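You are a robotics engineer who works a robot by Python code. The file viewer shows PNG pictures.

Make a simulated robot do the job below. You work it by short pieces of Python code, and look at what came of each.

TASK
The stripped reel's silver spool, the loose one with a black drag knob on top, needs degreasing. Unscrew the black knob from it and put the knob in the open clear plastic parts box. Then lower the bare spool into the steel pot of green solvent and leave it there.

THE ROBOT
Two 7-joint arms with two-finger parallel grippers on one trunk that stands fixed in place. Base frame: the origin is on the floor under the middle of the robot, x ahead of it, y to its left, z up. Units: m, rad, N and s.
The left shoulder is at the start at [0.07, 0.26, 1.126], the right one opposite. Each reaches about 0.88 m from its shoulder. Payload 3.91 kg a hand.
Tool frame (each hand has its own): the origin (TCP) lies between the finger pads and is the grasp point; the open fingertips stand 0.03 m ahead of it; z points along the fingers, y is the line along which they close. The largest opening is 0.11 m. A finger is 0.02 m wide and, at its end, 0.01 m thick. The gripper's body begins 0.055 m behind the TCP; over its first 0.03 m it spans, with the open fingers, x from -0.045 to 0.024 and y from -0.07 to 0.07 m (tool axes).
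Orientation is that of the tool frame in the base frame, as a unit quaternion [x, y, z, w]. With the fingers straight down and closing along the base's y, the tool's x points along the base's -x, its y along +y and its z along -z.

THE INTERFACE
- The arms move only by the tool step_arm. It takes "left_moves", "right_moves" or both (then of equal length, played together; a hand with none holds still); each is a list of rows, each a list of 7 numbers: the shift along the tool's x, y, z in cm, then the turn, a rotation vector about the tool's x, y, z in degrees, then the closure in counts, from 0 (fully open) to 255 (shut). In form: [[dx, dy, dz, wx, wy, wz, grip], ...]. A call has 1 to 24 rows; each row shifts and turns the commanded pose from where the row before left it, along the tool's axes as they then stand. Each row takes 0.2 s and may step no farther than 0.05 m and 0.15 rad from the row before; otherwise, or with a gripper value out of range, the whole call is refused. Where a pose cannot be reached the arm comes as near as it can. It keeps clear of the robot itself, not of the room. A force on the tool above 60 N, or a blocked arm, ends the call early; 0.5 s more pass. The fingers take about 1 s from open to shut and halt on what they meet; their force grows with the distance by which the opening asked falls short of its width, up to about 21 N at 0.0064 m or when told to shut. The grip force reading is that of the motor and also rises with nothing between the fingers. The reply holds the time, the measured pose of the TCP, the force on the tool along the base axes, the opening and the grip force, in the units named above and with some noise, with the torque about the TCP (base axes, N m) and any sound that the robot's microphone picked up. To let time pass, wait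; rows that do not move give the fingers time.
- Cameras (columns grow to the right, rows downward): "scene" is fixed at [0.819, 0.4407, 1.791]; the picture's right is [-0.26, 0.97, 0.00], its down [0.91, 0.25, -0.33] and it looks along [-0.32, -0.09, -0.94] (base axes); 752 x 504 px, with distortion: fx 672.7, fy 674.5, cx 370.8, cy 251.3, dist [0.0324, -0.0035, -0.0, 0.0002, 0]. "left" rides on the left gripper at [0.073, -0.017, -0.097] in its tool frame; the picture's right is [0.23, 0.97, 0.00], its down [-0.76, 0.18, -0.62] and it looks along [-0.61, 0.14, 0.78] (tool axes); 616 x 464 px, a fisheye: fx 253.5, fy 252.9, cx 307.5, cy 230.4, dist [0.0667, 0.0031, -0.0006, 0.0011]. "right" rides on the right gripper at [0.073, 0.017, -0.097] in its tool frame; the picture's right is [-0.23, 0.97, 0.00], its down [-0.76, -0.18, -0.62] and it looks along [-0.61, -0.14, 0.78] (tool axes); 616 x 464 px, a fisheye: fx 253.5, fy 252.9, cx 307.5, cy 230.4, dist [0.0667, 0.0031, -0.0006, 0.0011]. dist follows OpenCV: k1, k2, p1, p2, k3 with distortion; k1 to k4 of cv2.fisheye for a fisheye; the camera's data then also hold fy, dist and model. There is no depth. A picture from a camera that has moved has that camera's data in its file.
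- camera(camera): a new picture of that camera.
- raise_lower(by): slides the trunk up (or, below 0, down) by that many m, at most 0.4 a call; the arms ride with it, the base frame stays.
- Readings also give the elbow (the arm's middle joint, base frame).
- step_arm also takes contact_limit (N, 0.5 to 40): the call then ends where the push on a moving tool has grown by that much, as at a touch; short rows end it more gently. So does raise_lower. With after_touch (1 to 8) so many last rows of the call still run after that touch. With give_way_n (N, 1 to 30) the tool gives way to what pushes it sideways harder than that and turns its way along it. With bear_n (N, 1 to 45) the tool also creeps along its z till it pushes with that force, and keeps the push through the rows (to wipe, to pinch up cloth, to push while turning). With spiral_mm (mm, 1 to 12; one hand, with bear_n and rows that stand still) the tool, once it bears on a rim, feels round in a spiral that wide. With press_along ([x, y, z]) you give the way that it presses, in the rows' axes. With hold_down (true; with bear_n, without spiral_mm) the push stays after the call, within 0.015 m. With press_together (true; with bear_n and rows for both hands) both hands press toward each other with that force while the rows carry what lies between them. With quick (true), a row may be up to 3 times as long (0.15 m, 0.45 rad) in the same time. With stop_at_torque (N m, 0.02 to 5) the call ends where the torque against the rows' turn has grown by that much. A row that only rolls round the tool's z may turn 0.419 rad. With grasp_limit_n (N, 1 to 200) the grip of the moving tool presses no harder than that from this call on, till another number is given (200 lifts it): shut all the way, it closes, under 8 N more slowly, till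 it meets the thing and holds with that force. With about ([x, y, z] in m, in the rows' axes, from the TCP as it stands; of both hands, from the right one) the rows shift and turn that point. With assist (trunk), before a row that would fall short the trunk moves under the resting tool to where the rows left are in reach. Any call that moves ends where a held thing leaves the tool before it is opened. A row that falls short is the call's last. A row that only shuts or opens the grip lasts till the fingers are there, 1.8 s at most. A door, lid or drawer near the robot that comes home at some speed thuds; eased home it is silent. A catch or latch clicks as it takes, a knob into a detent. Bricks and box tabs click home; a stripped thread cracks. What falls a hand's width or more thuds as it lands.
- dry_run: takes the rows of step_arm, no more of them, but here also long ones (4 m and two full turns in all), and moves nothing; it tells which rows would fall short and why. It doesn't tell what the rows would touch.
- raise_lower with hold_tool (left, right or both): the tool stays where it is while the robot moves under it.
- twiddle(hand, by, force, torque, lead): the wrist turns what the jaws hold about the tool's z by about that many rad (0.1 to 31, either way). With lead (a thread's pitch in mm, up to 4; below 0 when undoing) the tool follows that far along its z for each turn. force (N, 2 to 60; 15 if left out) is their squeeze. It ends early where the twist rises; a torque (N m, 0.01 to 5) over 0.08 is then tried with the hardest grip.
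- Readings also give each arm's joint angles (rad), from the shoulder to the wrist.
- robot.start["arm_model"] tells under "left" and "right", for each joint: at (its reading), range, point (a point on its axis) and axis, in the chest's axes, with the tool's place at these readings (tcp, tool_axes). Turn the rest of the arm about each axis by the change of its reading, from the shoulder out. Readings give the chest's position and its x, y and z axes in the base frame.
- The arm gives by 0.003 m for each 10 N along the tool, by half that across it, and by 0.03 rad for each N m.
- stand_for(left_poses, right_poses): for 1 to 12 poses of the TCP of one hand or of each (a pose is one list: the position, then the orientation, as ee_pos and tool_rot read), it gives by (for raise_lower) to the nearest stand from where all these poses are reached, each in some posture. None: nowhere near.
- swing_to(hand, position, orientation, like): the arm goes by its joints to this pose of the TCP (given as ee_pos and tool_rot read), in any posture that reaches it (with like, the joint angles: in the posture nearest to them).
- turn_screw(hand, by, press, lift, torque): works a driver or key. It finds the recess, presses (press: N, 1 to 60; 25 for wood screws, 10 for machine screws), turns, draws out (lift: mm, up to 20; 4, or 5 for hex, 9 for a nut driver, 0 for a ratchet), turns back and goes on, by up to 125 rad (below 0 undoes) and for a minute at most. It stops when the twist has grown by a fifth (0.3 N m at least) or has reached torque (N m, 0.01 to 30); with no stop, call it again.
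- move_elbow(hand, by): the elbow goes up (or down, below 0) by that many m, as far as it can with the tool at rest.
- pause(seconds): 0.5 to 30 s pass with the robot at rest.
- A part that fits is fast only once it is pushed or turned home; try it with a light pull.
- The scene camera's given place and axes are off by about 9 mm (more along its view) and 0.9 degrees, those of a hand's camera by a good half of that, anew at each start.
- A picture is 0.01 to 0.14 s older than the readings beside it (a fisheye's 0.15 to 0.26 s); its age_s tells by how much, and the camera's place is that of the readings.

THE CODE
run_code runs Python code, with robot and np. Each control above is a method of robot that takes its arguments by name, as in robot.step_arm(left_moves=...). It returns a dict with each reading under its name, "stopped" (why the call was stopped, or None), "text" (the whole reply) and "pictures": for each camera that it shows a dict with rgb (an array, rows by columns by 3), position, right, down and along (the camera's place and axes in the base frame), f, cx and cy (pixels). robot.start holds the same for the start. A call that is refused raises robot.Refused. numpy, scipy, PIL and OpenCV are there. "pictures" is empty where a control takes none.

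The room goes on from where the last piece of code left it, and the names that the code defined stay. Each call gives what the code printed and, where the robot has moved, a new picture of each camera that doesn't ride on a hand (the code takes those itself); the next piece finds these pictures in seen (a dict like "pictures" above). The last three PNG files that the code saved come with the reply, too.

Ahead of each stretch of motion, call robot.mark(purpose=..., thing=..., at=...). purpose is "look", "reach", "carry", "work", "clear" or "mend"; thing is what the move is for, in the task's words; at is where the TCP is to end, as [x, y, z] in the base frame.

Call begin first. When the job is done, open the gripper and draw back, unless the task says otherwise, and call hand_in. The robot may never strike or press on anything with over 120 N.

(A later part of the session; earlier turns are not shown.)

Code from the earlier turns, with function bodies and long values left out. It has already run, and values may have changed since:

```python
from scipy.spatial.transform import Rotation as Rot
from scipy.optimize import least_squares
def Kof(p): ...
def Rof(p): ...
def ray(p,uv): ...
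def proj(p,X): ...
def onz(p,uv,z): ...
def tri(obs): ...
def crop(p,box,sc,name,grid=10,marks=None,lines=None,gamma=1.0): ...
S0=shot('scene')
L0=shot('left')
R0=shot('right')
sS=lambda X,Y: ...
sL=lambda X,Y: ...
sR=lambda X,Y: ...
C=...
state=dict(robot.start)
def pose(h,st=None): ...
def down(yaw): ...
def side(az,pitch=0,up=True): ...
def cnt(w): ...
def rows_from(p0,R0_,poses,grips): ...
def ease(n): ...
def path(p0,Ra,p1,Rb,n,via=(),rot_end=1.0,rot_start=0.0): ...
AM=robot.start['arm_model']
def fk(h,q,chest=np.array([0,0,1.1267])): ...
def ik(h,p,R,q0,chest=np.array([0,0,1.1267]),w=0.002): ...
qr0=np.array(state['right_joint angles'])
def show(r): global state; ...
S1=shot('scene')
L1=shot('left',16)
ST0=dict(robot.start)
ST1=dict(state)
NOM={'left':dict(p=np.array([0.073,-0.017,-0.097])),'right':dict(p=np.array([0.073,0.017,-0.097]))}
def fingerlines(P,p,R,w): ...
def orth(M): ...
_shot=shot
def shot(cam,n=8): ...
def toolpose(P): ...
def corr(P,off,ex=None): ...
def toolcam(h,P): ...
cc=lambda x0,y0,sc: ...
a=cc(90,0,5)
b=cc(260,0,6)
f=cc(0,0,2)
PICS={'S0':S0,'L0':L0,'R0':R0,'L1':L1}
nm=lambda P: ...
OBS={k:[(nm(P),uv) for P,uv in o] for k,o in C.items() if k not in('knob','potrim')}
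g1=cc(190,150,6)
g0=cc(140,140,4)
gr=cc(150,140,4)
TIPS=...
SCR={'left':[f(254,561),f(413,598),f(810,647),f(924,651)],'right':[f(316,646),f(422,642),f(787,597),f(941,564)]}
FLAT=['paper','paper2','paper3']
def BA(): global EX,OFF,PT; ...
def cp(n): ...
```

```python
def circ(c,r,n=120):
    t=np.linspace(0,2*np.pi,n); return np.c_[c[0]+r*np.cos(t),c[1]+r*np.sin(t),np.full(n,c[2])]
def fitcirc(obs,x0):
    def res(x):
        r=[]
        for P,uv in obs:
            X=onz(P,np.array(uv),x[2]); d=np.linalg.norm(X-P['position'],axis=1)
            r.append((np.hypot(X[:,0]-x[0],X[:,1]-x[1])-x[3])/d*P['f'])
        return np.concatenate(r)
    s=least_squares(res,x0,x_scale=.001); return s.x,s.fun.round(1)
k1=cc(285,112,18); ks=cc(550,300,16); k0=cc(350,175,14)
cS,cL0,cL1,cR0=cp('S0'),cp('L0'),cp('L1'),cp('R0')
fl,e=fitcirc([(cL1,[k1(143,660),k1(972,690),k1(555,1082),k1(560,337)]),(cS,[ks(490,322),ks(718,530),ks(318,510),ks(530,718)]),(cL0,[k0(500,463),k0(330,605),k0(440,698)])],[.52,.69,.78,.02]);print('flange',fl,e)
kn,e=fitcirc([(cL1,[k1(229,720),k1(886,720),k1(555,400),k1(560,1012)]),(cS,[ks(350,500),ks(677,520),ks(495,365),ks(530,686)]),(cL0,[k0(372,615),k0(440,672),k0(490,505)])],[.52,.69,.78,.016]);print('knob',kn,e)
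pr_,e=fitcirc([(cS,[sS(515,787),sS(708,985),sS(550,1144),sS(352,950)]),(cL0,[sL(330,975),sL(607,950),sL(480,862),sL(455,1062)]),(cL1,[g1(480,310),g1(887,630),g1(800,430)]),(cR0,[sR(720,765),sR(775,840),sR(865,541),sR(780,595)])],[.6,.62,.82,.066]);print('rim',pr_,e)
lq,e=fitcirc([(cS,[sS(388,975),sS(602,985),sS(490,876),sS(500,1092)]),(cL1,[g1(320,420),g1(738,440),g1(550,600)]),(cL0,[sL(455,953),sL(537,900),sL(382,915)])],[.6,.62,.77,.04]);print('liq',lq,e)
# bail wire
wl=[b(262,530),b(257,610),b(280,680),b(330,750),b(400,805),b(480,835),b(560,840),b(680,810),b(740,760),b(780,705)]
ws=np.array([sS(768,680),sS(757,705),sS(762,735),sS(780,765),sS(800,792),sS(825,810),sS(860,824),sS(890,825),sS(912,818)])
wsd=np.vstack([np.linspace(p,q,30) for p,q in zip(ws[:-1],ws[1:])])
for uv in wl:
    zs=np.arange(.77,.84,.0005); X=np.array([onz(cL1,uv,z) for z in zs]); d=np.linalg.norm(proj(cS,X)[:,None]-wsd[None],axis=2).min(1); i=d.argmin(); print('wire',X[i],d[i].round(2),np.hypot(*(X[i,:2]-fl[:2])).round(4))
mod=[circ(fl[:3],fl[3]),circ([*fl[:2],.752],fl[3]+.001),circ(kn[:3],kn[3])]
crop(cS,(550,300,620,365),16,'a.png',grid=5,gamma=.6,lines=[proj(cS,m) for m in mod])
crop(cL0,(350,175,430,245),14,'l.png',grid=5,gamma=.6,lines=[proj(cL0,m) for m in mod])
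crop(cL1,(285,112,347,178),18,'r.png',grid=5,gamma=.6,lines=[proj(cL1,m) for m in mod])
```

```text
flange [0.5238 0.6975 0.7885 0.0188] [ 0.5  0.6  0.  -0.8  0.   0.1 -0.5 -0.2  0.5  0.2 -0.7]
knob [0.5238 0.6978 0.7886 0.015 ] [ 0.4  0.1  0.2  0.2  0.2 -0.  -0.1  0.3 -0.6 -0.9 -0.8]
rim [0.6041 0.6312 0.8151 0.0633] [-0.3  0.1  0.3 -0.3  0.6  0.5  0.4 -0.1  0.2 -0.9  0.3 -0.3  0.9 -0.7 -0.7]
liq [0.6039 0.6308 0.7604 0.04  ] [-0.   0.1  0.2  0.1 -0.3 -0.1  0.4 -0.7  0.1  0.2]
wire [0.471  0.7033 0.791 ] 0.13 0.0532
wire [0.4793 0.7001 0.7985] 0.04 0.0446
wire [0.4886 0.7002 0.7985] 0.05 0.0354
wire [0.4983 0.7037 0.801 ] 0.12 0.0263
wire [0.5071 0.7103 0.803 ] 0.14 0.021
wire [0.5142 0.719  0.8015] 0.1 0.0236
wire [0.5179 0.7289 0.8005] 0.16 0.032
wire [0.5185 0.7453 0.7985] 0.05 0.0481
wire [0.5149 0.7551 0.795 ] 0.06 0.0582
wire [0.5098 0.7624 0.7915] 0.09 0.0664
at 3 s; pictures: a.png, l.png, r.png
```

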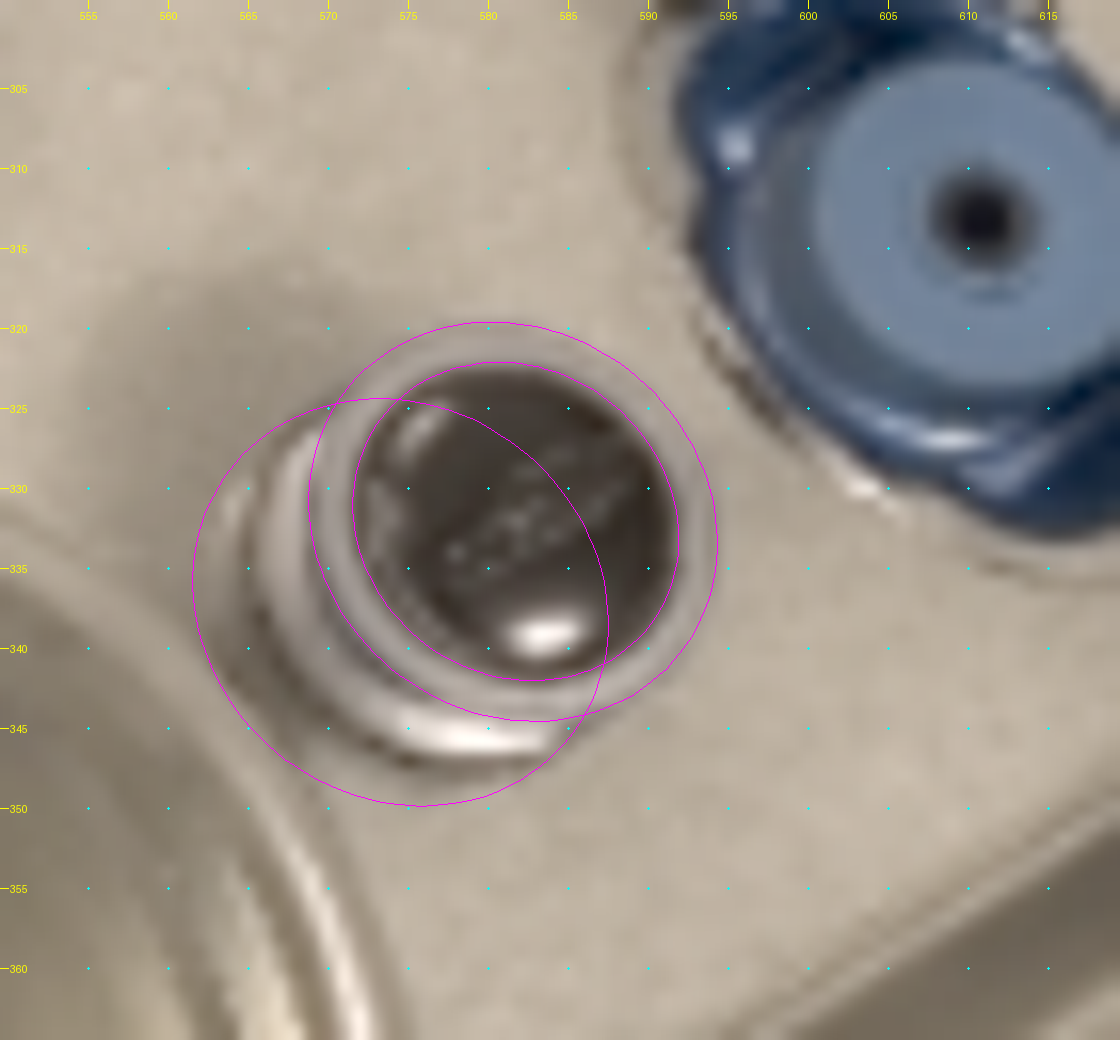

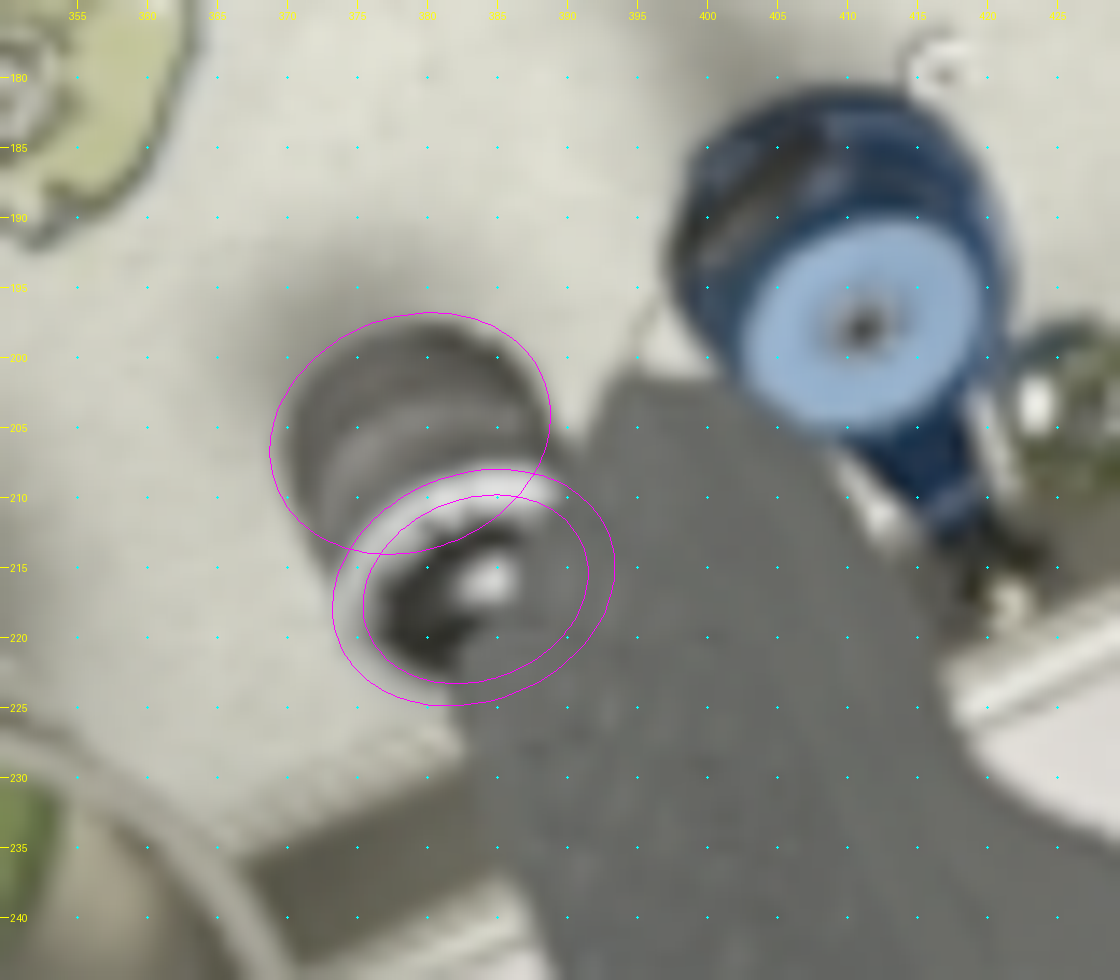

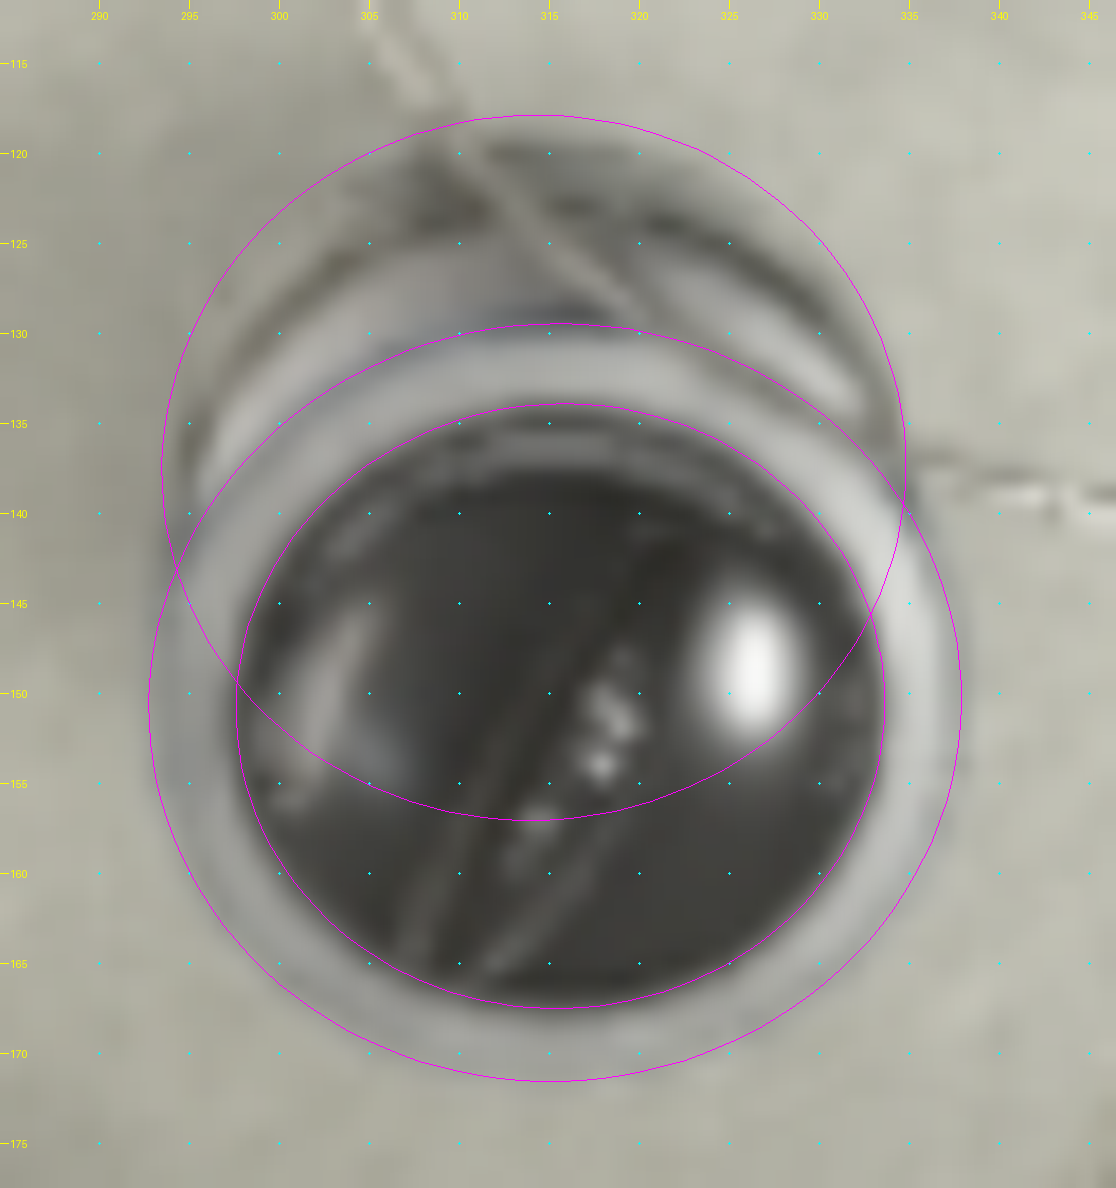

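```python
def tp(h):
    P=robot.camera(camera=h)['pictures'][h]; P['cam']=h; return toolpose(P)
pl,Rl=tp('left'); print(pl,Rl.as_quat(),down(-30).as_quat())
print(toolpose(L0),toolpose(R0))
for T,y in [([.5238,.6976,.8095],-42),([.61,.65,.81],-15),([.61,.65,.81],-105),([.40,.78,.785],-40)]:
    print(T,y,robot.dry_run(left_moves=rows_from(pl,Rl,path(pl,Rl,T,down(y),10),[125]*10))['text'])
print(onz(cL1,(308.5,166),.794),onz(cL1,(323,141),.794),onz(cS,(577,335),.796),onz(cS,(590,327),.796))
```

```text
[0.5192 0.6871 0.8948] [ 0.2599  0.9656  0.0008 -0.0027] [0.2588 0.9659 0.     0.    ]
(array([0.377 , 0.5163, 1.0571]), Rotation.from_matrix(array([[-1.    , -0.0014, -0.0003],
                            [-0.0014,  1.    , -0.0006],
                            [ 0.0003, -0.0006, -1.    ]]))) (array([0.4565, 0.0036, 1.1378]), Rotation.from_matrix(array([[-1.    , -0.0005,  0.0001],
                            [-0.0005,  1.    , -0.0003],
                            [-0.0001, -0.0003, -1.    ]])))
[0.5238, 0.6976, 0.8095] -42 left hand would fall short: row 7, 8, 9, 10 (row 7: joint 1 at its end (1 is at the shoulder); short by 0.009 m and 0.017 rad; another posture of the arm reaches the last pose; with assist the robot looks for a place from which the rows are in reach)
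[0.61, 0.65, 0.81] -15 left hand would fall short: row 5, 6, 7, 8, 9, 10 (row 5: joint 1 at its end (1 is at the shoulder); short by 0.016 m and 0.035 rad; another posture of the arm reaches the last pose; with assist the robot looks for a place from which the rows are in reach)
[0.61, 0.65, 0.81] -105 left hand would fall short: row 5, 6, 7, 8, 9, 10 (row 5: joint 1 at its end (1 is at the shoulder); short by 0.017 m and 0.175 rad; another posture of the arm reaches the last pose; with assist the robot looks for a place from which the rows are in reach)
[0.4, 0.78, 0.785] -40 left hand would fall short: row 10 (row 10: joint 1 at its end (1 is at the shoulder); short by 0.011 m and 0.017 rad; another posture of the arm reaches the last pose; with assist the robot looks for a place from which the rows are in reach)
[0.5328 0.6888 0.794 ] [0.5151 0.7062 0.794 ] [0.5322 0.6899 0.796 ] [0.5152 0.7065 0.796 ]
at 3 s; pictures: scene
```

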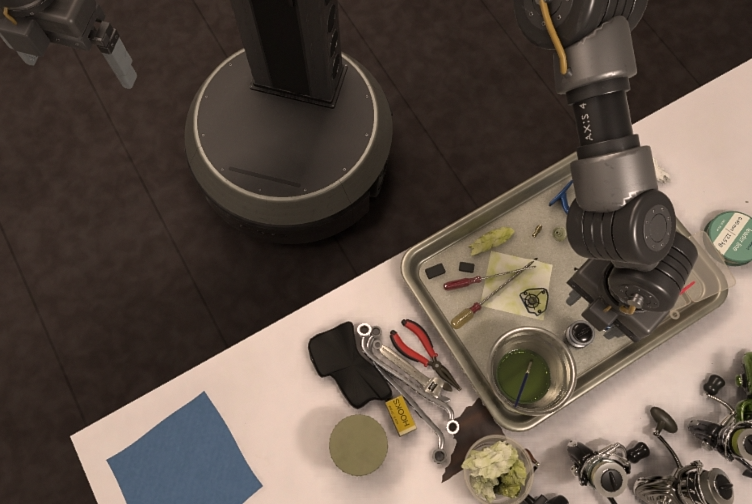

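```python
ql1=np.array(state['left_joint angles'])
def ikm(h,p,R,q0,chest):
    rg=np.array(AM[h]['range']); q0=np.clip(q0,rg[:,0]+1e-2,rg[:,1]-1e-2)
    def f(q):
        a,b,_=fk(h,q,chest); m=np.minimum(q-rg[:,0],rg[:,1]-q)
        return np.r_[(a-p),0.2*(R.inv()*b).as_rotvec(),0.0005*(q-q0),0.006*np.clip(.35-m,0,None)]
    r=least_squares(f,q0,bounds=(rg[:,0],rg[:,1])); q=r.x
    return q.round(2),round(np.linalg.norm(r.fun[:6]),4),round(np.minimum(q-rg[:,0],rg[:,1]-q).min(),2)
for dz in [-.07,-.11,-.15,-.2]:
    ch=np.array([0,0,1.1267+dz]); print(dz)
    for T,y in [([.5238,.6976,.8095],-44),([.61,.65,.81],-60),([.40,.78,.785],-40),([.58,.35,.95],-90),([.60,.33,.93],-90)]:
        print('  ',T,*ikm('left',np.array(T),down(y),ql1,ch))
    print('   R',*ikm('right',np.array([.575,.335,.90]),side(68),qr0,ch))
P=[[*T,*down(y).as_quat()] for T,y in [([.5238,.6976,.8095],-44),([.61,.65,.81],-60),([.40,.78,.785],-40),([.58,.35,.95],-90)]]
print(robot.stand_for(left_poses=[[float(v) for v in p] for p in P])['text'])
```

```text
-0.07
   [0.5238, 0.6976, 0.8095] [-1.09  2.37 -0.07  0.97 -0.43  0.9   1.29] 0.0001 0.06
   [0.61, 0.65, 0.81] [-1.15  2.53 -0.16  0.93 -0.12  0.91  1.37] 0.0201 0.0
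   [0.4, 0.78, 0.785] [-0.93  2.14 -0.25  1.06 -0.43  0.81  1.13] 0.0 0.22
   [0.58, 0.35, 0.95] [-0.98  2.57  0.97  1.43 -1.39  0.52  0.75] 0.0003 0.0
   [0.6, 0.33, 0.93] [-1.11  2.57  1.15  1.37 -1.47  0.4   0.74] 0.0073 0.0
   R [ 1.18 -0.26 -1.53  1.08  0.11 -0.12 -1.97] 0.0 0.14
-0.11
   [0.5238, 0.6976, 0.8095] [-1.01  2.38 -0.07  0.97 -0.54  0.95  1.21] 0.0001 0.14
   [0.61, 0.65, 0.81] [-1.15  2.55 -0.21  0.82 -0.06  1.07  1.42] 0.0077 0.0
   [0.4, 0.78, 0.785] [-0.82  2.16 -0.26  1.06 -0.57  0.84  1.04] 0.0 0.33
   [0.58, 0.35, 0.95] [-0.93  2.57  1.    1.4  -1.47  0.55  0.71] 0.006 0.0
   [0.6, 0.33, 0.93] [-1.02  2.57  1.12  1.38 -1.47  0.46  0.74] 0.0143 0.0
   R [ 1.27 -0.24 -1.53  1.13  0.08 -0.17 -1.89] 0.0 0.16
-0.15
   [0.5238, 0.6976, 0.8095] [-0.95  2.41 -0.08  0.94 -0.64  1.01  1.13] 0.0001 0.16
   [0.61, 0.65, 0.81] [-1.14  2.56 -0.22  0.71 -0.07  1.21  1.42] 0.0001 0.01
   [0.4, 0.78, 0.785] [-0.74  2.18 -0.26  1.04 -0.7   0.89  0.95] 0.0 0.38
   [0.58, 0.35, 0.95] [-0.84  2.57  0.98  1.4  -1.47  0.6   0.69] 0.0159 0.0
   [0.6, 0.33, 0.93] [-0.93  2.57  1.08  1.38 -1.47  0.52  0.73] 0.0229 0.0
   R [ 1.36 -0.24 -1.53  1.17  0.05 -0.22 -1.8 ] 0.0 0.16
-0.2
   [0.5238, 0.6976, 0.8095] [-0.9   2.45 -0.13  0.88 -0.72  1.11  1.06] 0.0001 0.12
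   [0.61, 0.65, 0.81] [-1.08  2.57 -0.34  0.65  0.22  1.31  1.65] 0.0001 0.0
   [0.4, 0.78, 0.785] [-0.69  2.22 -0.26  0.97 -0.85  0.96  0.83] 0.0 0.34
   [0.58, 0.35, 0.95] [-0.74  2.57  0.95  1.39 -1.47  0.65  0.67] 0.0304 0.0
   [0.6, 0.33, 0.93] [-0.83  2.57  1.05  1.37 -1.47  0.58  0.71] 0.0357 0.0
   R [ 1.48 -0.23 -1.52  1.2  -0.   -0.24 -1.69] 0.0 0.17
by: None
at 3 s; pictures: scene
```

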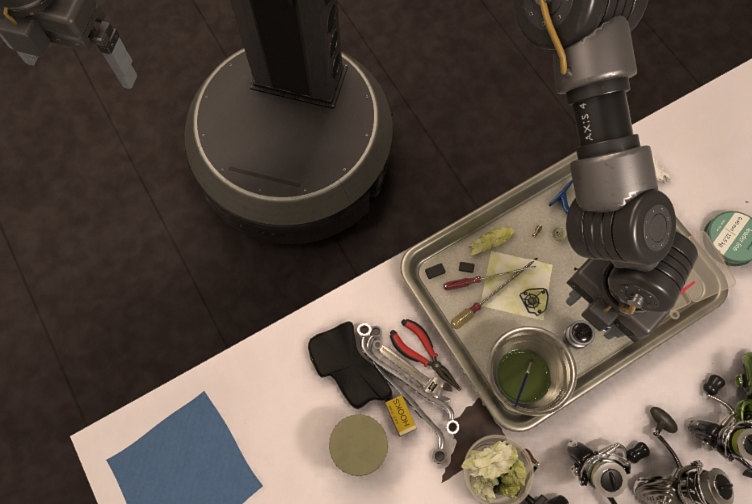

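```python
TT=[([.5238,.6976,.8095],-44),([.61,.65,.81],-60),([.40,.78,.785],-40),([.58,.35,.95],-90)]
for T,y in TT:
    print(T,robot.stand_for(left_poses=[[float(v) for v in [*T,*down(y).as_quat()]]])['text'])
seeds={'B':np.array([2.0,.8,-2.2,1.0,-.9,.8,0]),'C':np.array([1.6,.3,2.2,1.0,.9,.8,0]),'D':np.array([1.5,1.,-1.5,1.0,1.2,-.8,0]),'E':np.array([1.,.7,0,1.0,0,-1.8,0])}
for dz in [0,-.07]:
    ch=np.array([0,0,1.1267+dz]); print(dz)
    for T,y in TT+[([.52,.69,.89],-44)]:
        for n,s_ in seeds.items():
            best=None
            for j7 in(-2,1.5):
                s2=s_.copy(); s2[6]=j7; o=ikm('left',np.array(T),down(y),s2,ch)
                if best is None or o[1]<best[1]: best=o
            print('  ',T,n,*best)
```

```text
[0.5238, 0.6976, 0.8095] by: -0.1
[0.61, 0.65, 0.81] by: None
[0.4, 0.78, 0.785] by: -0.1
[0.58, 0.35, 0.95] by: 0.0
0
   [0.5238, 0.6976, 0.8095] B [ 1.57  0.81 -2.35  0.41 -1.19  0.7   0.55] 0.0001 0.21
   [0.5238, 0.6976, 0.8095] C [ 1.1   0.61  0.19  0.42  1.18 -1.67 -2.58] 0.0 0.29
   [0.5238, 0.6976, 0.8095] D [ 1.08  0.62  0.18  0.44  1.17 -1.69 -2.56] 0.0 0.3
   [0.5238, 0.6976, 0.8095] E [ 1.08  0.62  0.18  0.45  1.16 -1.7  -2.56] 0.0 0.3
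   [0.61, 0.65, 0.81] B [ 1.54  0.62 -2.57  0.33 -0.97  0.9   0.57] 0.0147 0.0
   [0.61, 0.65, 0.81] C [ 1.16  0.53  0.21  0.38  0.53 -1.6  -2.15] 0.0 0.34
   [0.61, 0.65, 0.81] D [ 1.15  0.53  0.21  0.38  0.53 -1.6  -2.14] 0.0 0.35
   [0.61, 0.65, 0.81] E [ 1.07  0.54  0.24  0.52  0.3  -1.67 -1.93] 0.0 0.33
   [0.4, 0.78, 0.785] B [ 1.59  1.15 -2.24  0.64 -1.15  0.52  0.48] 0.0 0.32
   [0.4, 0.78, 0.785] C [1.6  0.86 2.24 0.66 1.12 0.53 2.37] 0.0 0.33
   [0.4, 0.78, 0.785] D [ 1.58  1.15 -2.24  0.64 -1.15  0.52  0.48] 0.0 0.32
   [0.4, 0.78, 0.785] E [ 0.57  0.72  0.7   0.99  0.24 -1.88 -1.88] 0.0 0.13
   [0.58, 0.35, 0.95] B [ 2.09  0.59 -2.28  1.52 -1.19  0.45  0.86] 0.0 0.27
   [0.58, 0.35, 0.95] C [ 2.1  -0.23  2.27  1.55  1.01  0.52  1.85] 0.0 0.17
   [0.58, 0.35, 0.95] D [ 1.49  0.1  -0.37  0.03  1.47 -2.01  3.  ] 0.099 0.0
   [0.58, 0.35, 0.95] E [ 1.49  0.1  -0.37  0.03  1.47 -2.01  3.  ] 0.099 0.0
   [0.52, 0.69, 0.89] B [ 1.83  0.87 -2.38  0.6  -1.34  0.6   0.54] 0.0001 0.13
   [0.52, 0.69, 0.89] C [1.87 0.6  2.23 0.81 1.08 0.74 2.43] 0.0 0.34
   [0.52, 0.69, 0.89] D [ 1.83  0.87 -2.38  0.6  -1.34  0.6   0.54] 0.0001 0.13
   [0.52, 0.69, 0.89] E [ 0.89  0.64  0.45  0.99  0.   -2.01 -1.53] 0.018 0.0
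-0.07
   [0.5238, 0.6976, 0.8095] B [ 1.76  0.82 -2.46  0.48 -1.3   0.72  0.51] 0.0002 0.11
   [0.5238, 0.6976, 0.8095] C [1.81 0.66 2.27 0.67 1.13 0.76 2.51] 0.0 0.3
   [0.5238, 0.6976, 0.8095] D [ 1.76  0.82 -2.46  0.49 -1.3   0.72  0.51] 0.0002 0.11
   [0.5238, 0.6976, 0.8095] E [ 0.89  0.64  0.45  0.98  0.   -2.01 -1.54] 0.0067 0.0
   [0.61, 0.65, 0.81] B [ 1.69  0.63 -2.57  0.38 -1.15  0.86  0.45] 0.0166 0.0
   [0.61, 0.65, 0.81] C [ 1.29  0.54  0.05  0.34  0.79 -1.71 -2.36] 0.0 0.3
   [0.61, 0.65, 0.81] D [ 1.29  0.54  0.04  0.35  0.78 -1.72 -2.36] 0.0 0.29
   [0.61, 0.65, 0.81] E [ 1.28  0.54  0.04  0.35  0.78 -1.72 -2.35] 0.0 0.29
   [0.4, 0.78, 0.785] B [ 1.83  1.16 -2.32  0.66 -1.33  0.46  0.39] 0.0001 0.14
   [0.4, 0.78, 0.785] C [1.93 0.82 2.22 0.93 0.9  0.71 2.1 ] 0.0 0.34
   [0.4, 0.78, 0.785] D [-0.94  2.19 -0.39  1.08 -0.2   0.83  1.29] 0.0 0.21
   [0.4, 0.78, 0.785] E [ 0.65  0.76  0.74  1.06  0.   -2.01 -1.71] 0.0079 0.0
   [0.58, 0.35, 0.95] B [ 2.23  0.54 -2.33  1.47 -1.25  0.59  0.81] 0.0 0.22
   [0.58, 0.35, 0.95] C [ 2.22 -0.21  2.26  1.5   1.08  0.66  1.91] 0.0 0.19
   [0.58, 0.35, 0.95] D [ 1.61  0.09 -0.4   0.03  1.47 -2.01  3.  ] 0.1147 0.0
   [0.58, 0.35, 0.95] E [ 1.61  0.09 -0.4   0.03  1.47 -2.01  3.  ] 0.1147 0.0
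   [0.52, 0.69, 0.89] B [ 1.93  0.78 -2.57  0.48 -1.46  0.76  0.41] 0.001 0.0
   [0.52, 0.69, 0.89] C [2.04 0.6  2.23 0.83 1.07 0.89 2.41] 0.0 0.33
   [0.52, 0.69, 0.89] D [ 1.56  0.65 -0.26  0.03  1.47 -1.84 -2.87] 0.001 0.0
   [0.52, 0.69, 0.89] E [ 1.56  0.65 -0.26  0.03  1.47 -1.84 -2.87] 0.001 0.0
at 3 s; pictures: scene
```

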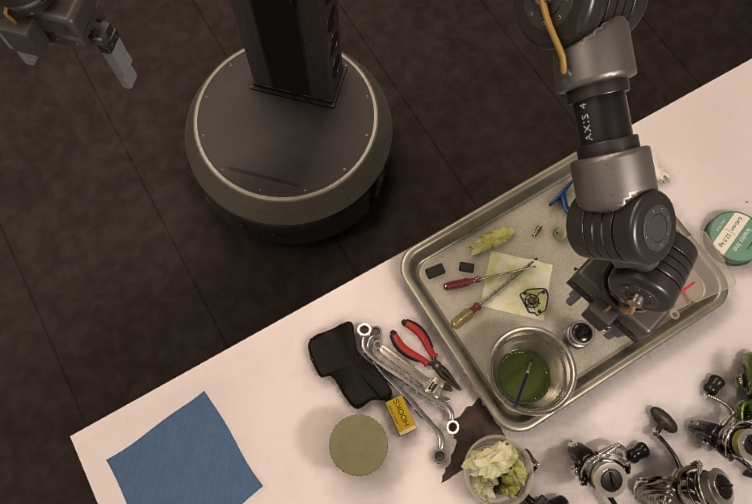

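```python
def lean(az,t):
    a=np.radians(az); return Rot.from_rotvec(np.radians(t)*np.array([np.sin(a),-np.cos(a),0]))
print(lean(0,20).apply([0,0,-1]))
for dz in [-.07,-.10,-.13]:
    ch=np.array([0,0,1.1267+dz]); print(dz)
    for t in [0,8,15,22]:
        print('  pot',t,*ikm('left',np.array([.61,.65,.78])-lean(35,t).apply([0,0,-.03]),lean(35,t)*down(0),ql1,ch))
    for H in [[.58,.35,.92],[.54,.38,.92]]:
      for t in [0,10,20,30]:
        for az in [-25,10]:
            T=lean(az,t)
            print('  H',H,t,az,*ikm('left',np.array(H)+T.apply([0,0,.05]),T*down(-90),ql1,ch),'  R',*ikm('right',np.array(H)-(T*side(68)).apply([0,0,.015]),T*side(68),qr0,ch))
```

```text
[ 0.342   0.     -0.9397]
-0.07
  pot 0 [-1.15  2.53 -0.16  0.93 -0.12  0.91  2.42] 0.0202 0.0
  pot 8 [-1.15  2.51 -0.08  0.96 -0.23  0.79  2.34] 0.0005 0.0
  pot 15 [-1.1   2.39  0.23  1.09 -0.59  0.49  2.08] 0.0001 0.05
  pot 22 [-1.04  2.33  0.25  1.24 -0.58  0.26  2.09] 0.0 0.12
  H [0.58, 0.35, 0.92] 0 -25 [-0.97  2.57  1.02  1.4  -1.47  0.52  0.71] 0.0016 0.0   R [ 1.22 -0.25 -1.53  1.11  0.1  -0.15 -1.93] 0.0 0.15
  H [0.58, 0.35, 0.92] 0 10 [-0.97  2.57  1.02  1.4  -1.47  0.52  0.71] 0.0016 0.0   R [ 1.22 -0.25 -1.53  1.11  0.1  -0.15 -1.93] 0.0 0.15
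  H [0.58, 0.35, 0.92] 10 -25 [-0.83  2.46  0.87  1.64 -1.17  0.46  0.91] 0.0 0.11   R [ 1.24 -0.25 -1.54  1.11  0.09 -0.16 -2.09] 0.0 0.15
  H [0.58, 0.35, 0.92] 10 10 [-0.82  2.52  0.85  1.68 -1.2   0.4   0.95] 0.0001 0.05   R [ 1.17 -0.27 -1.53  1.06  0.19 -0.07 -2.14] 0.0 0.13
  H [0.58, 0.35, 0.92] 20 -25 [-0.82  2.3   0.94  1.81 -1.1   0.29  0.96] 0.0 0.27   R [ 1.25 -0.25 -1.55  1.11  0.09 -0.17 -2.25] 0.0 0.15
  H [0.58, 0.35, 0.92] 20 10 [-0.81  2.43  0.92  1.87 -1.18  0.17  1.08] 0.0 0.14   R [ 1.11 -0.29 -1.51  0.99  0.26  0.05 -2.34] 0.0 0.11
  H [0.58, 0.35, 0.92] 30 -25 [-0.67  2.23  0.71  1.96 -0.82  0.16  1.02] 0.0 0.34   R [ 1.26 -0.25 -1.57  1.12  0.09 -0.18 -2.4 ] 0.0 0.15
  H [0.58, 0.35, 0.92] 30 10 [-0.8   2.37  0.93  2.05 -1.17 -0.07  1.19] 0.0 0.2   R [ 1.06 -0.32 -1.46  0.9   0.29  0.21 -2.54] 0.0 0.08
  H [0.54, 0.38, 0.92] 0 -25 [-0.76  2.52  0.71  1.63 -1.22  0.61  0.83] 0.0001 0.04   R [ 1.2  -0.32 -1.55  1.14  0.13 -0.24 -1.96] 0.0 0.09
  H [0.54, 0.38, 0.92] 0 10 [-0.76  2.52  0.71  1.63 -1.22  0.61  0.83] 0.0001 0.04   R [ 1.2  -0.32 -1.55  1.14  0.13 -0.24 -1.96] 0.0 0.09
  H [0.54, 0.38, 0.92] 10 -25 [-0.72  2.35  0.79  1.79 -1.16  0.44  0.91] 0.0 0.21   R [ 1.21 -0.32 -1.56  1.14  0.12 -0.25 -2.12] 0.0 0.09
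  H [0.54, 0.38, 0.92] 10 10 [-0.72  2.41  0.78  1.83 -1.19  0.38  0.97] 0.0 0.15   R [ 1.14 -0.33 -1.55  1.1   0.23 -0.16 -2.18] 0.0 0.07
  H [0.54, 0.38, 0.92] 20 -25 [-0.63  2.23  0.72  1.94 -1.01  0.31  0.97] 0.0 0.33   R [ 1.22 -0.31 -1.57  1.15  0.12 -0.26 -2.27] 0.0 0.09
  H [0.54, 0.38, 0.92] 20 10 [-0.68  2.33  0.81  2.01 -1.16  0.16  1.09] 0.0 0.23   R [ 1.08 -0.35 -1.53  1.03  0.29 -0.03 -2.38] 0.0 0.05
  H [0.54, 0.38, 0.92] 30 -25 [-0.43  2.22  0.38  2.07 -0.68  0.19  1.01] 0.0 0.35   R [ 1.23 -0.31 -1.58  1.15  0.11 -0.27 -2.43] 0.0 0.09
  H [0.54, 0.38, 0.92] 30 10 [-0.66  2.27  0.81  2.18 -1.14 -0.07  1.19] 0.0 0.29   R [ 1.03 -0.37 -1.49  0.95  0.33  0.12 -2.58] 0.0001 0.03
-0.1
  pot 0 [-1.15  2.55 -0.2   0.85 -0.07  1.03  2.46] 0.0105 0.0
  pot 8 [-1.12  2.47  0.11  0.92 -0.55  0.8   2.09] 0.0001 0.03
  pot 15 [-1.04  2.38  0.26  1.08 -0.68  0.51  2.02] 0.0001 0.11
  pot 22 [-0.98  2.31  0.29  1.25 -0.66  0.28  2.05] 0.0 0.18
  H [0.58, 0.35, 0.92] 0 -25 [-0.9   2.57  1.    1.4  -1.47  0.56  0.7 ] 0.0083 0.0   R [ 1.29 -0.25 -1.53  1.14  0.07 -0.19 -1.87] 0.0 0.16
  H [0.58, 0.35, 0.92] 0 10 [-0.9   2.57  1.    1.4  -1.47  0.56  0.7 ] 0.0083 0.0   R [ 1.29 -0.25 -1.53  1.14  0.07 -0.19 -1.87] 0.0 0.16
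  H [0.58, 0.35, 0.92] 10 -25 [-0.77  2.49  0.85  1.6  -1.19  0.53  0.88] 0.0001 0.08   R [ 1.3  -0.24 -1.54  1.15  0.07 -0.19 -2.02] 0.0 0.16
  H [0.58, 0.35, 0.92] 10 10 [-0.76  2.54  0.83  1.64 -1.22  0.47  0.93] 0.0001 0.02   R [ 1.23 -0.26 -1.53  1.11  0.18 -0.12 -2.08] 0.0 0.15
  H [0.58, 0.35, 0.92] 20 -25 [-0.77  2.32  0.95  1.77 -1.14  0.35  0.95] 0.0 0.25   R [ 1.31 -0.24 -1.55  1.15  0.07 -0.2  -2.18] 0.0 0.16
  H [0.58, 0.35, 0.92] 20 10 [-0.74  2.45  0.9   1.84 -1.19  0.24  1.06] 0.0 0.12   R [ 1.18 -0.28 -1.52  1.05  0.26 -0.01 -2.28] 0.0 0.13
  H [0.58, 0.35, 0.92] 30 -25 [-0.64  2.23  0.76  1.93 -0.89  0.23  1.02] 0.0 0.33   R [ 1.32 -0.24 -1.56  1.15  0.06 -0.21 -2.34] 0.0 0.16
  H [0.58, 0.35, 0.92] 30 10 [-0.72  2.39  0.92  2.02 -1.17  0.01  1.17] 0.0 0.18   R [ 1.13 -0.3  -1.48  0.96  0.3   0.14 -2.48] 0.0 0.1
  H [0.54, 0.38, 0.92] 0 -25 [-0.7   2.56  0.67  1.59 -1.23  0.69  0.8 ] 0.0001 0.0   R [ 1.27 -0.31 -1.55  1.18  0.1  -0.28 -1.89] 0.0 0.09
  H [0.54, 0.38, 0.92] 0 10 [-0.7   2.56  0.67  1.59 -1.23  0.69  0.8 ] 0.0001 0.0   R [ 1.27 -0.31 -1.55  1.18  0.1  -0.28 -1.89] 0.0 0.09
  H [0.54, 0.38, 0.92] 10 -25 [-0.66  2.39  0.76  1.75 -1.17  0.52  0.89] 0.0 0.18   R [ 1.28 -0.31 -1.56  1.18  0.09 -0.29 -2.05] 0.0 0.09
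  H [0.54, 0.38, 0.92] 10 10 [-0.65  2.44  0.75  1.79 -1.2   0.45  0.95] 0.0 0.12   R [ 1.21 -0.32 -1.55  1.14  0.21 -0.21 -2.11] 0.0 0.08
  H [0.54, 0.38, 0.92] 20 -25 [-0.61  2.23  0.78  1.9  -1.09  0.37  0.95] 0.0 0.33   R [ 1.29 -0.31 -1.57  1.18  0.09 -0.3  -2.2 ] 0.0 0.09
  H [0.54, 0.38, 0.92] 20 10 [-0.61  2.36  0.79  1.98 -1.17  0.24  1.07] 0.0 0.21   R [ 1.15 -0.34 -1.54  1.09  0.29 -0.1  -2.32] 0.0 0.07
  H [0.54, 0.38, 0.92] 30 -25 [-0.39  2.22  0.44  2.04 -0.74  0.26  1.01] 0.0 0.35   R [ 1.3  -0.31 -1.57  1.19  0.08 -0.31 -2.36] 0.0 0.09
  H [0.54, 0.38, 0.92] 30 10 [-0.58  2.3   0.79  2.16 -1.15  0.01  1.17] 0.0 0.27   R [ 1.1  -0.36 -1.51  1.01  0.33  0.05 -2.52] 0.0 0.04
-0.13
  pot 0 [-1.15  2.56 -0.23  0.76 -0.03  1.15  2.49] 0.0028 0.0
  pot 8 [-1.07  2.49  0.1   0.91 -0.62  0.84  2.05] 0.0001 0.08
  pot 15 [-1.    2.38  0.3   1.06 -0.78  0.53  1.96] 0.0001 0.15
  pot 22 [-0.93  2.3   0.34  1.24 -0.76  0.3   1.99] 0.0 0.23
  H [0.58, 0.35, 0.92] 0 -25 [-0.84  2.57  0.98  1.4  -1.47  0.6   0.69] 0.0159 0.0   R [ 1.36 -0.24 -1.53  1.17  0.05 -0.22 -1.8 ] 0.0 0.16
  H [0.58, 0.35, 0.92] 0 10 [-0.84  2.57  0.98  1.4  -1.47  0.6   0.69] 0.0159 0.0   R [ 1.36 -0.24 -1.53  1.17  0.05 -0.22 -1.8 ] 0.0 0.16
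  H [0.58, 0.35, 0.92] 10 -25 [-0.71  2.53  0.81  1.56 -1.2   0.61  0.85] 0.0001 0.04   R [ 1.37 -0.24 -1.54  1.17  0.04 -0.22 -1.96] 0.0 0.16
  H [0.58, 0.35, 0.92] 10 10 [-0.72  2.57  0.84  1.58 -1.27  0.53  0.88] 0.0001 0.0   R [ 1.3  -0.25 -1.53  1.14  0.16 -0.16 -2.02] 0.0 0.15
  H [0.58, 0.35, 0.92] 20 -25 [-0.7   2.35  0.92  1.73 -1.15  0.42  0.94] 0.0 0.21   R [ 1.38 -0.24 -1.55  1.18  0.04 -0.23 -2.11] 0.0 0.16
  H [0.58, 0.35, 0.92] 20 10 [-0.67  2.48  0.87  1.8  -1.2   0.31  1.03] 0.0001 0.09   R [ 1.25 -0.26 -1.52  1.09  0.25 -0.06 -2.23] 0.0 0.14
  H [0.58, 0.35, 0.92] 30 -25 [-0.62  2.24  0.83  1.89 -0.97  0.29  1.01] 0.0 0.33   R [ 1.39 -0.24 -1.56  1.18  0.03 -0.24 -2.27] 0.0 0.16
  H [0.58, 0.35, 0.92] 30 10 [-0.66  2.41  0.91  1.99 -1.18  0.08  1.15] 0.0 0.16   R [ 1.19 -0.29 -1.5   1.02  0.3   0.07 -2.42] 0.0 0.11
  H [0.54, 0.38, 0.92] 0 -25 [-0.7   2.57  0.75  1.51 -1.37  0.71  0.71] 0.0002 0.0   R [ 1.35 -0.31 -1.55  1.21  0.07 -0.32 -1.81] 0.0 0.1
  H [0.54, 0.38, 0.92] 0 10 [-0.7   2.57  0.75  1.51 -1.37  0.71  0.71] 0.0002 0.0   R [ 1.35 -0.31 -1.55  1.21  0.07 -0.32 -1.81] 0.0 0.1
  H [0.54, 0.38, 0.92] 10 -25 [-0.6   2.43  0.73  1.71 -1.19  0.59  0.87] 0.0 0.14   R [ 1.36 -0.31 -1.56  1.21  0.06 -0.32 -1.97] 0.0 0.1
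  H [0.54, 0.38, 0.92] 10 10 [-0.59  2.48  0.72  1.75 -1.21  0.53  0.91] 0.0001 0.08   R [ 1.29 -0.31 -1.56  1.18  0.19 -0.25 -2.04] 0.0 0.09
  H [0.54, 0.38, 0.92] 20 -25 [-0.56  2.26  0.79  1.86 -1.13  0.44  0.93] 0.0 0.3   R [ 1.37 -0.31 -1.56  1.21  0.05 -0.33 -2.13] 0.0 0.1
  H [0.54, 0.38, 0.92] 20 10 [-0.55  2.39  0.77  1.94 -1.18  0.31  1.04] 0.0 0.18   R [ 1.23 -0.33 -1.55  1.13  0.28 -0.15 -2.26] 0.0 0.07
  H [0.54, 0.38, 0.92] 30 -25 [-0.36  2.22  0.5   2.01 -0.82  0.33  1.01] 0.0 0.35   R [ 1.38 -0.31 -1.57  1.21  0.05 -0.34 -2.29] 0.0 0.1
  H [0.54, 0.38, 0.92] 30 10 [-0.51  2.32  0.79  2.12 -1.16  0.09  1.15] 0.0 0.25   R [ 1.17 -0.35 -1.53  1.06  0.33 -0.02 -2.46] 0.0 0.05
at 3 s; pictures: none, as the robot has not moved
```

```python
robot.mark(purpose='reach',thing='silver spool with black drag knob',at=[.5238,.6976,.8095])
show(robot.raise_lower(by=-0.065))
L2=shot('left',12); cL2=cp(L2)
u,v=proj(cL2,fl[:3]).astype(int); print(u,v)
crop(cL2,(u-42,v-52,u+42,v+38),14,'r.png',grid=5,gamma=.5,lines=[proj(cL2,m) for m in mod])
crop(cL2,(0,0,616,464),2,'l.png',grid=50)
pl,Rl=toolpose(L2)
print(pl,robot.dry_run(left_moves=rows_from(pl,Rl,path(pl,Rl,[.5238,.6976,.8095],down(-44),6),[125]*6))['text'])
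```

```text
time: 4.4
left_ee_pos: [0.5199, 0.6881, 0.8291]
left_tool_rot: [0.26, 0.966, 0.0, -0.002]
left_force: [0.2, -0.4, -0.2]
left_wrist_torque: [0.05, -0.01, 0.01]
left_opening: 0.0563
left_grasp_force: 0.1
left_joint angles: [-1.047, 2.335, 0.087, 0.991, -0.716, 0.84, 1.342]
left_elbow: [0.311, 0.5314, 1.1654]
right_ee_pos: [0.458, 0.0031, 1.073]
right_tool_rot: [0.001, 1.0, 0.0, 0.0]
right_force: [0.1, -0.2, 0.2]
right_wrist_torque: [-0.01, -0.01, 0.0]
right_opening: 0.1102
right_grasp_force: 0.0
right_joint angles: [2.525, -0.052, -2.053, 1.602, -0.981, 0.935, -3.009]
right_elbow: [0.2989, -0.2133, 1.3571]
trunk travel left (down, up): [-0.571, 0.369]
chest position: [-0.0002, -0.0003, 1.0622]
chest axes: [[1.0, 0.0, 0.0002], [0.0, 1.0, -0.0001], [-0.0002, 0.0001, 1.0]]
321 188
[0.5194 0.6857 0.8292] every row is in reach
at 4 s; pictures: scene, r.png, l.png
```

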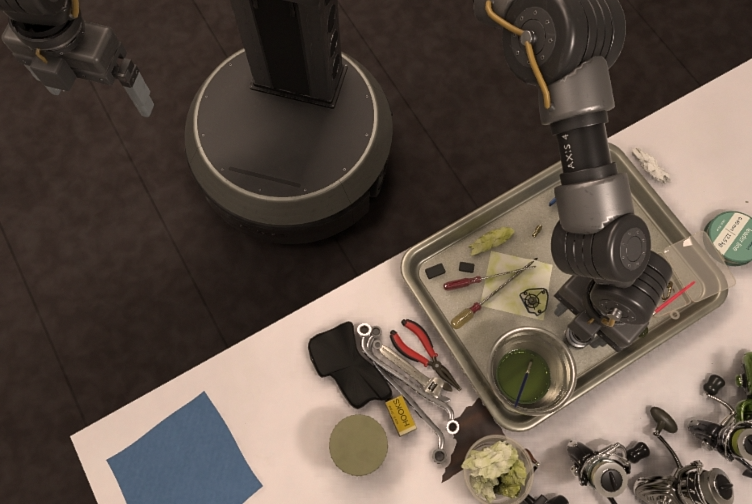

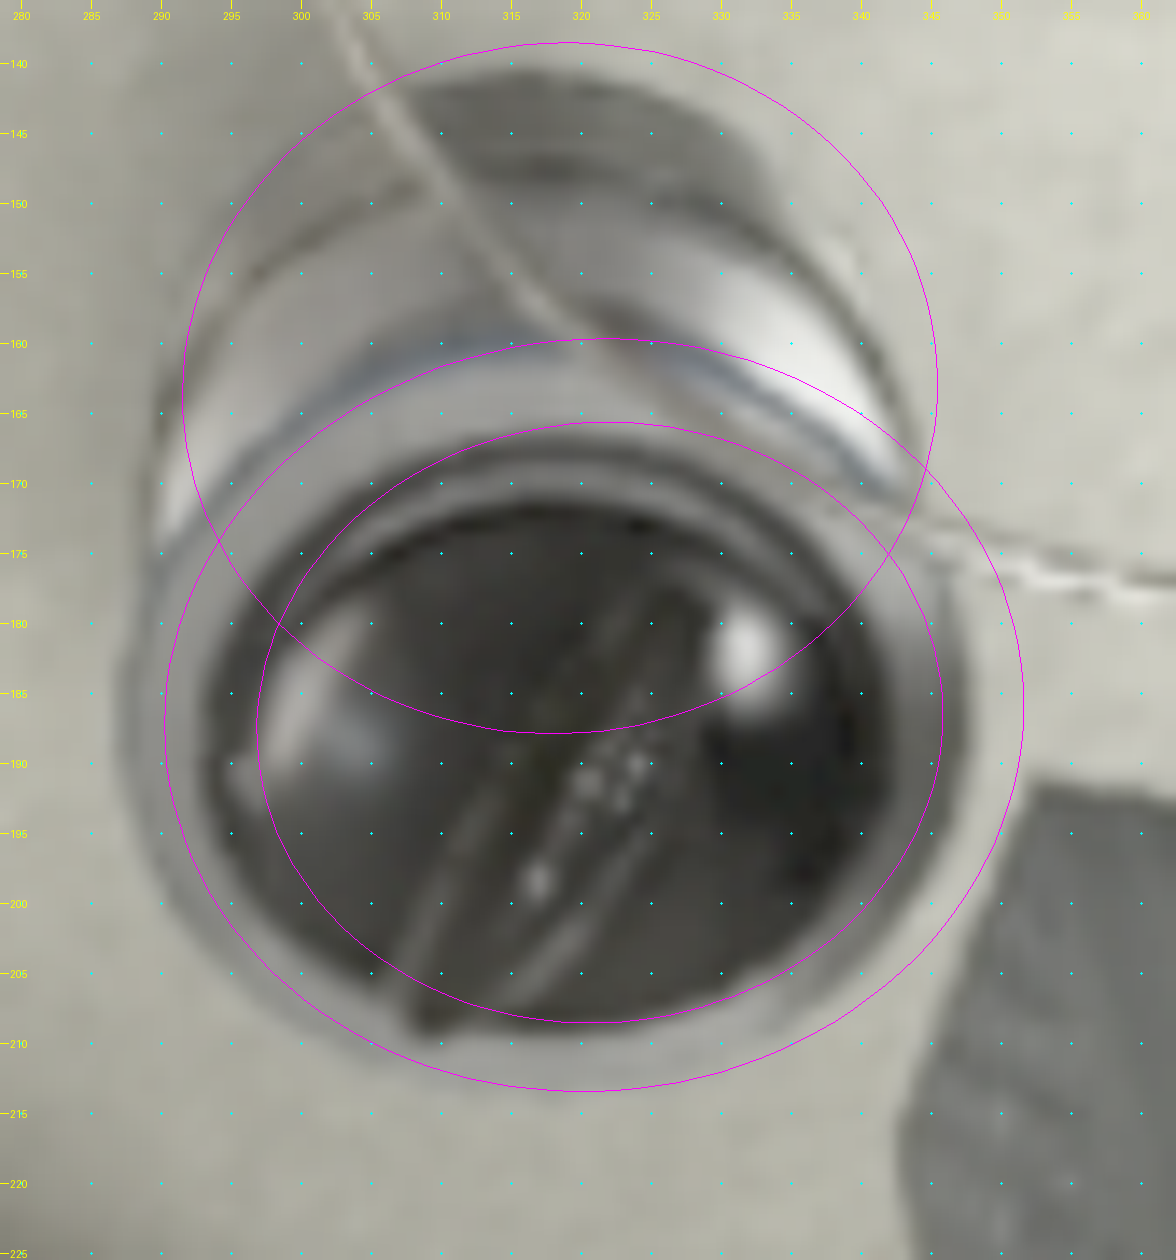

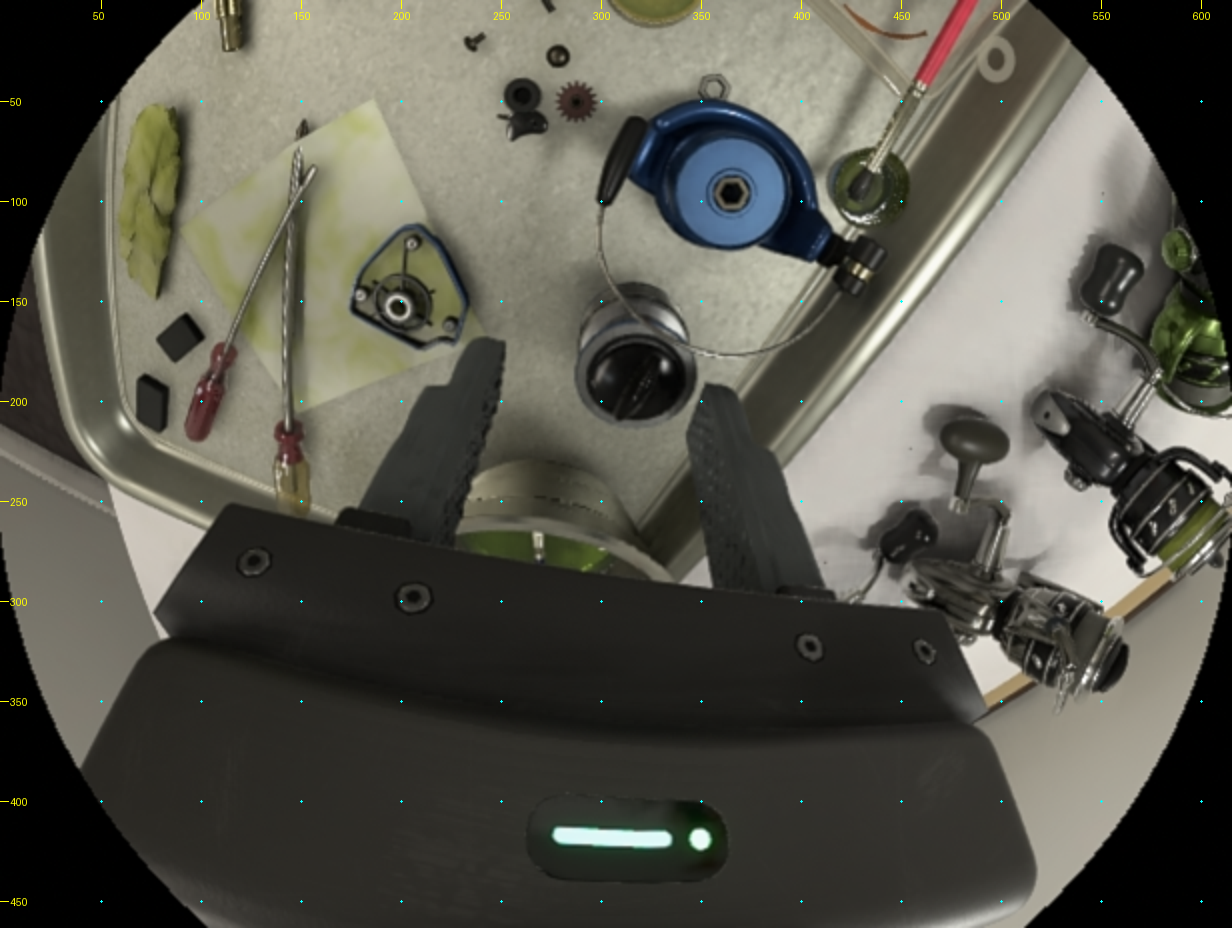

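```python
k2=cc(279,136,14)
def fitxy(P,uv,z):
    X=onz(P,np.array(uv),z); s=least_squares(lambda x:np.hypot(X[:,0]-x[0],X[:,1]-x[1])-x[2],[*X[:,:2].mean(0),.018],x_scale=.001); return s.x
a1=fitxy(cL2,[k2(112,730),k2(972,700),k2(530,1104),k2(550,352)],.7885)
a2=fitxy(cL2,[k2(197,740),k2(895,730),k2(550,434),k2(560,1040)],.789)
print(a1,a2)
G=np.r_[(a1[:2]+a2[:2])/2,.8095]; print(G-pl)
ps=path(pl,Rl,G,down(-44),6,via=[[G[0],G[1],.828]],rot_end=.7)
g=cnt(.056)
show(robot.step_arm(left_moves=rows_from(pl,Rl,ps,[g]*6),contact_limit=6))
L3=shot('left',12); cL3=cp(L3); p3,R3=toolpose(L3)
c3=p3+R3.apply([0,0,.021])
crop(cL3,(220,130,390,280),8,'r.png',grid=10,gamma=.5,lines=[proj(cL3,circ(c3,.0188))]+fingerlines(cL3,p3,R3,.0565))
```

```text
[0.5238 0.6952 0.0189] [0.5237 0.6953 0.0152]
[ 0.0044  0.0096 -0.0197]
time: 5.9
left_ee_pos: [0.5235, 0.6984, 0.8098]
left_tool_rot: [0.373, 0.928, -0.001, 0.001]
left_force: [-0.4, 0.4, 0.8]
left_wrist_torque: [-0.04, -0.02, 0.02]
left_opening: 0.0563
left_grasp_force: 0.0
left_joint angles: [-1.119, 2.34, 0.051, 0.935, -0.59, 0.876, 1.168]
left_elbow: [0.3186, 0.5301, 1.1481]
right_ee_pos: [0.4583, 0.0036, 1.0727]
right_tool_rot: [0.0, 1.0, 0.0, 0.0]
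right_force: [-0.6, -0.8, -0.4]
right_wrist_torque: [-0.02, 0.01, -0.03]
right_opening: 0.1102
right_grasp_force: 0.1
right_joint angles: [2.525, -0.052, -2.053, 1.602, -0.981, 0.935, -3.009]
right_elbow: [0.2989, -0.2133, 1.3571]
left joints allow a turn about the tool's z of: [4.887, -1.92]
trunk travel left (down, up): [-0.571, 0.369]
chest position: [0.0001, -0.0002, 1.0622]
chest axes: [[1.0, 0.0, -0.0001], [0.0, 1.0, -0.0003], [0.0001, 0.0003, 1.0]]
at 6 s; pictures: scene, r.png
```

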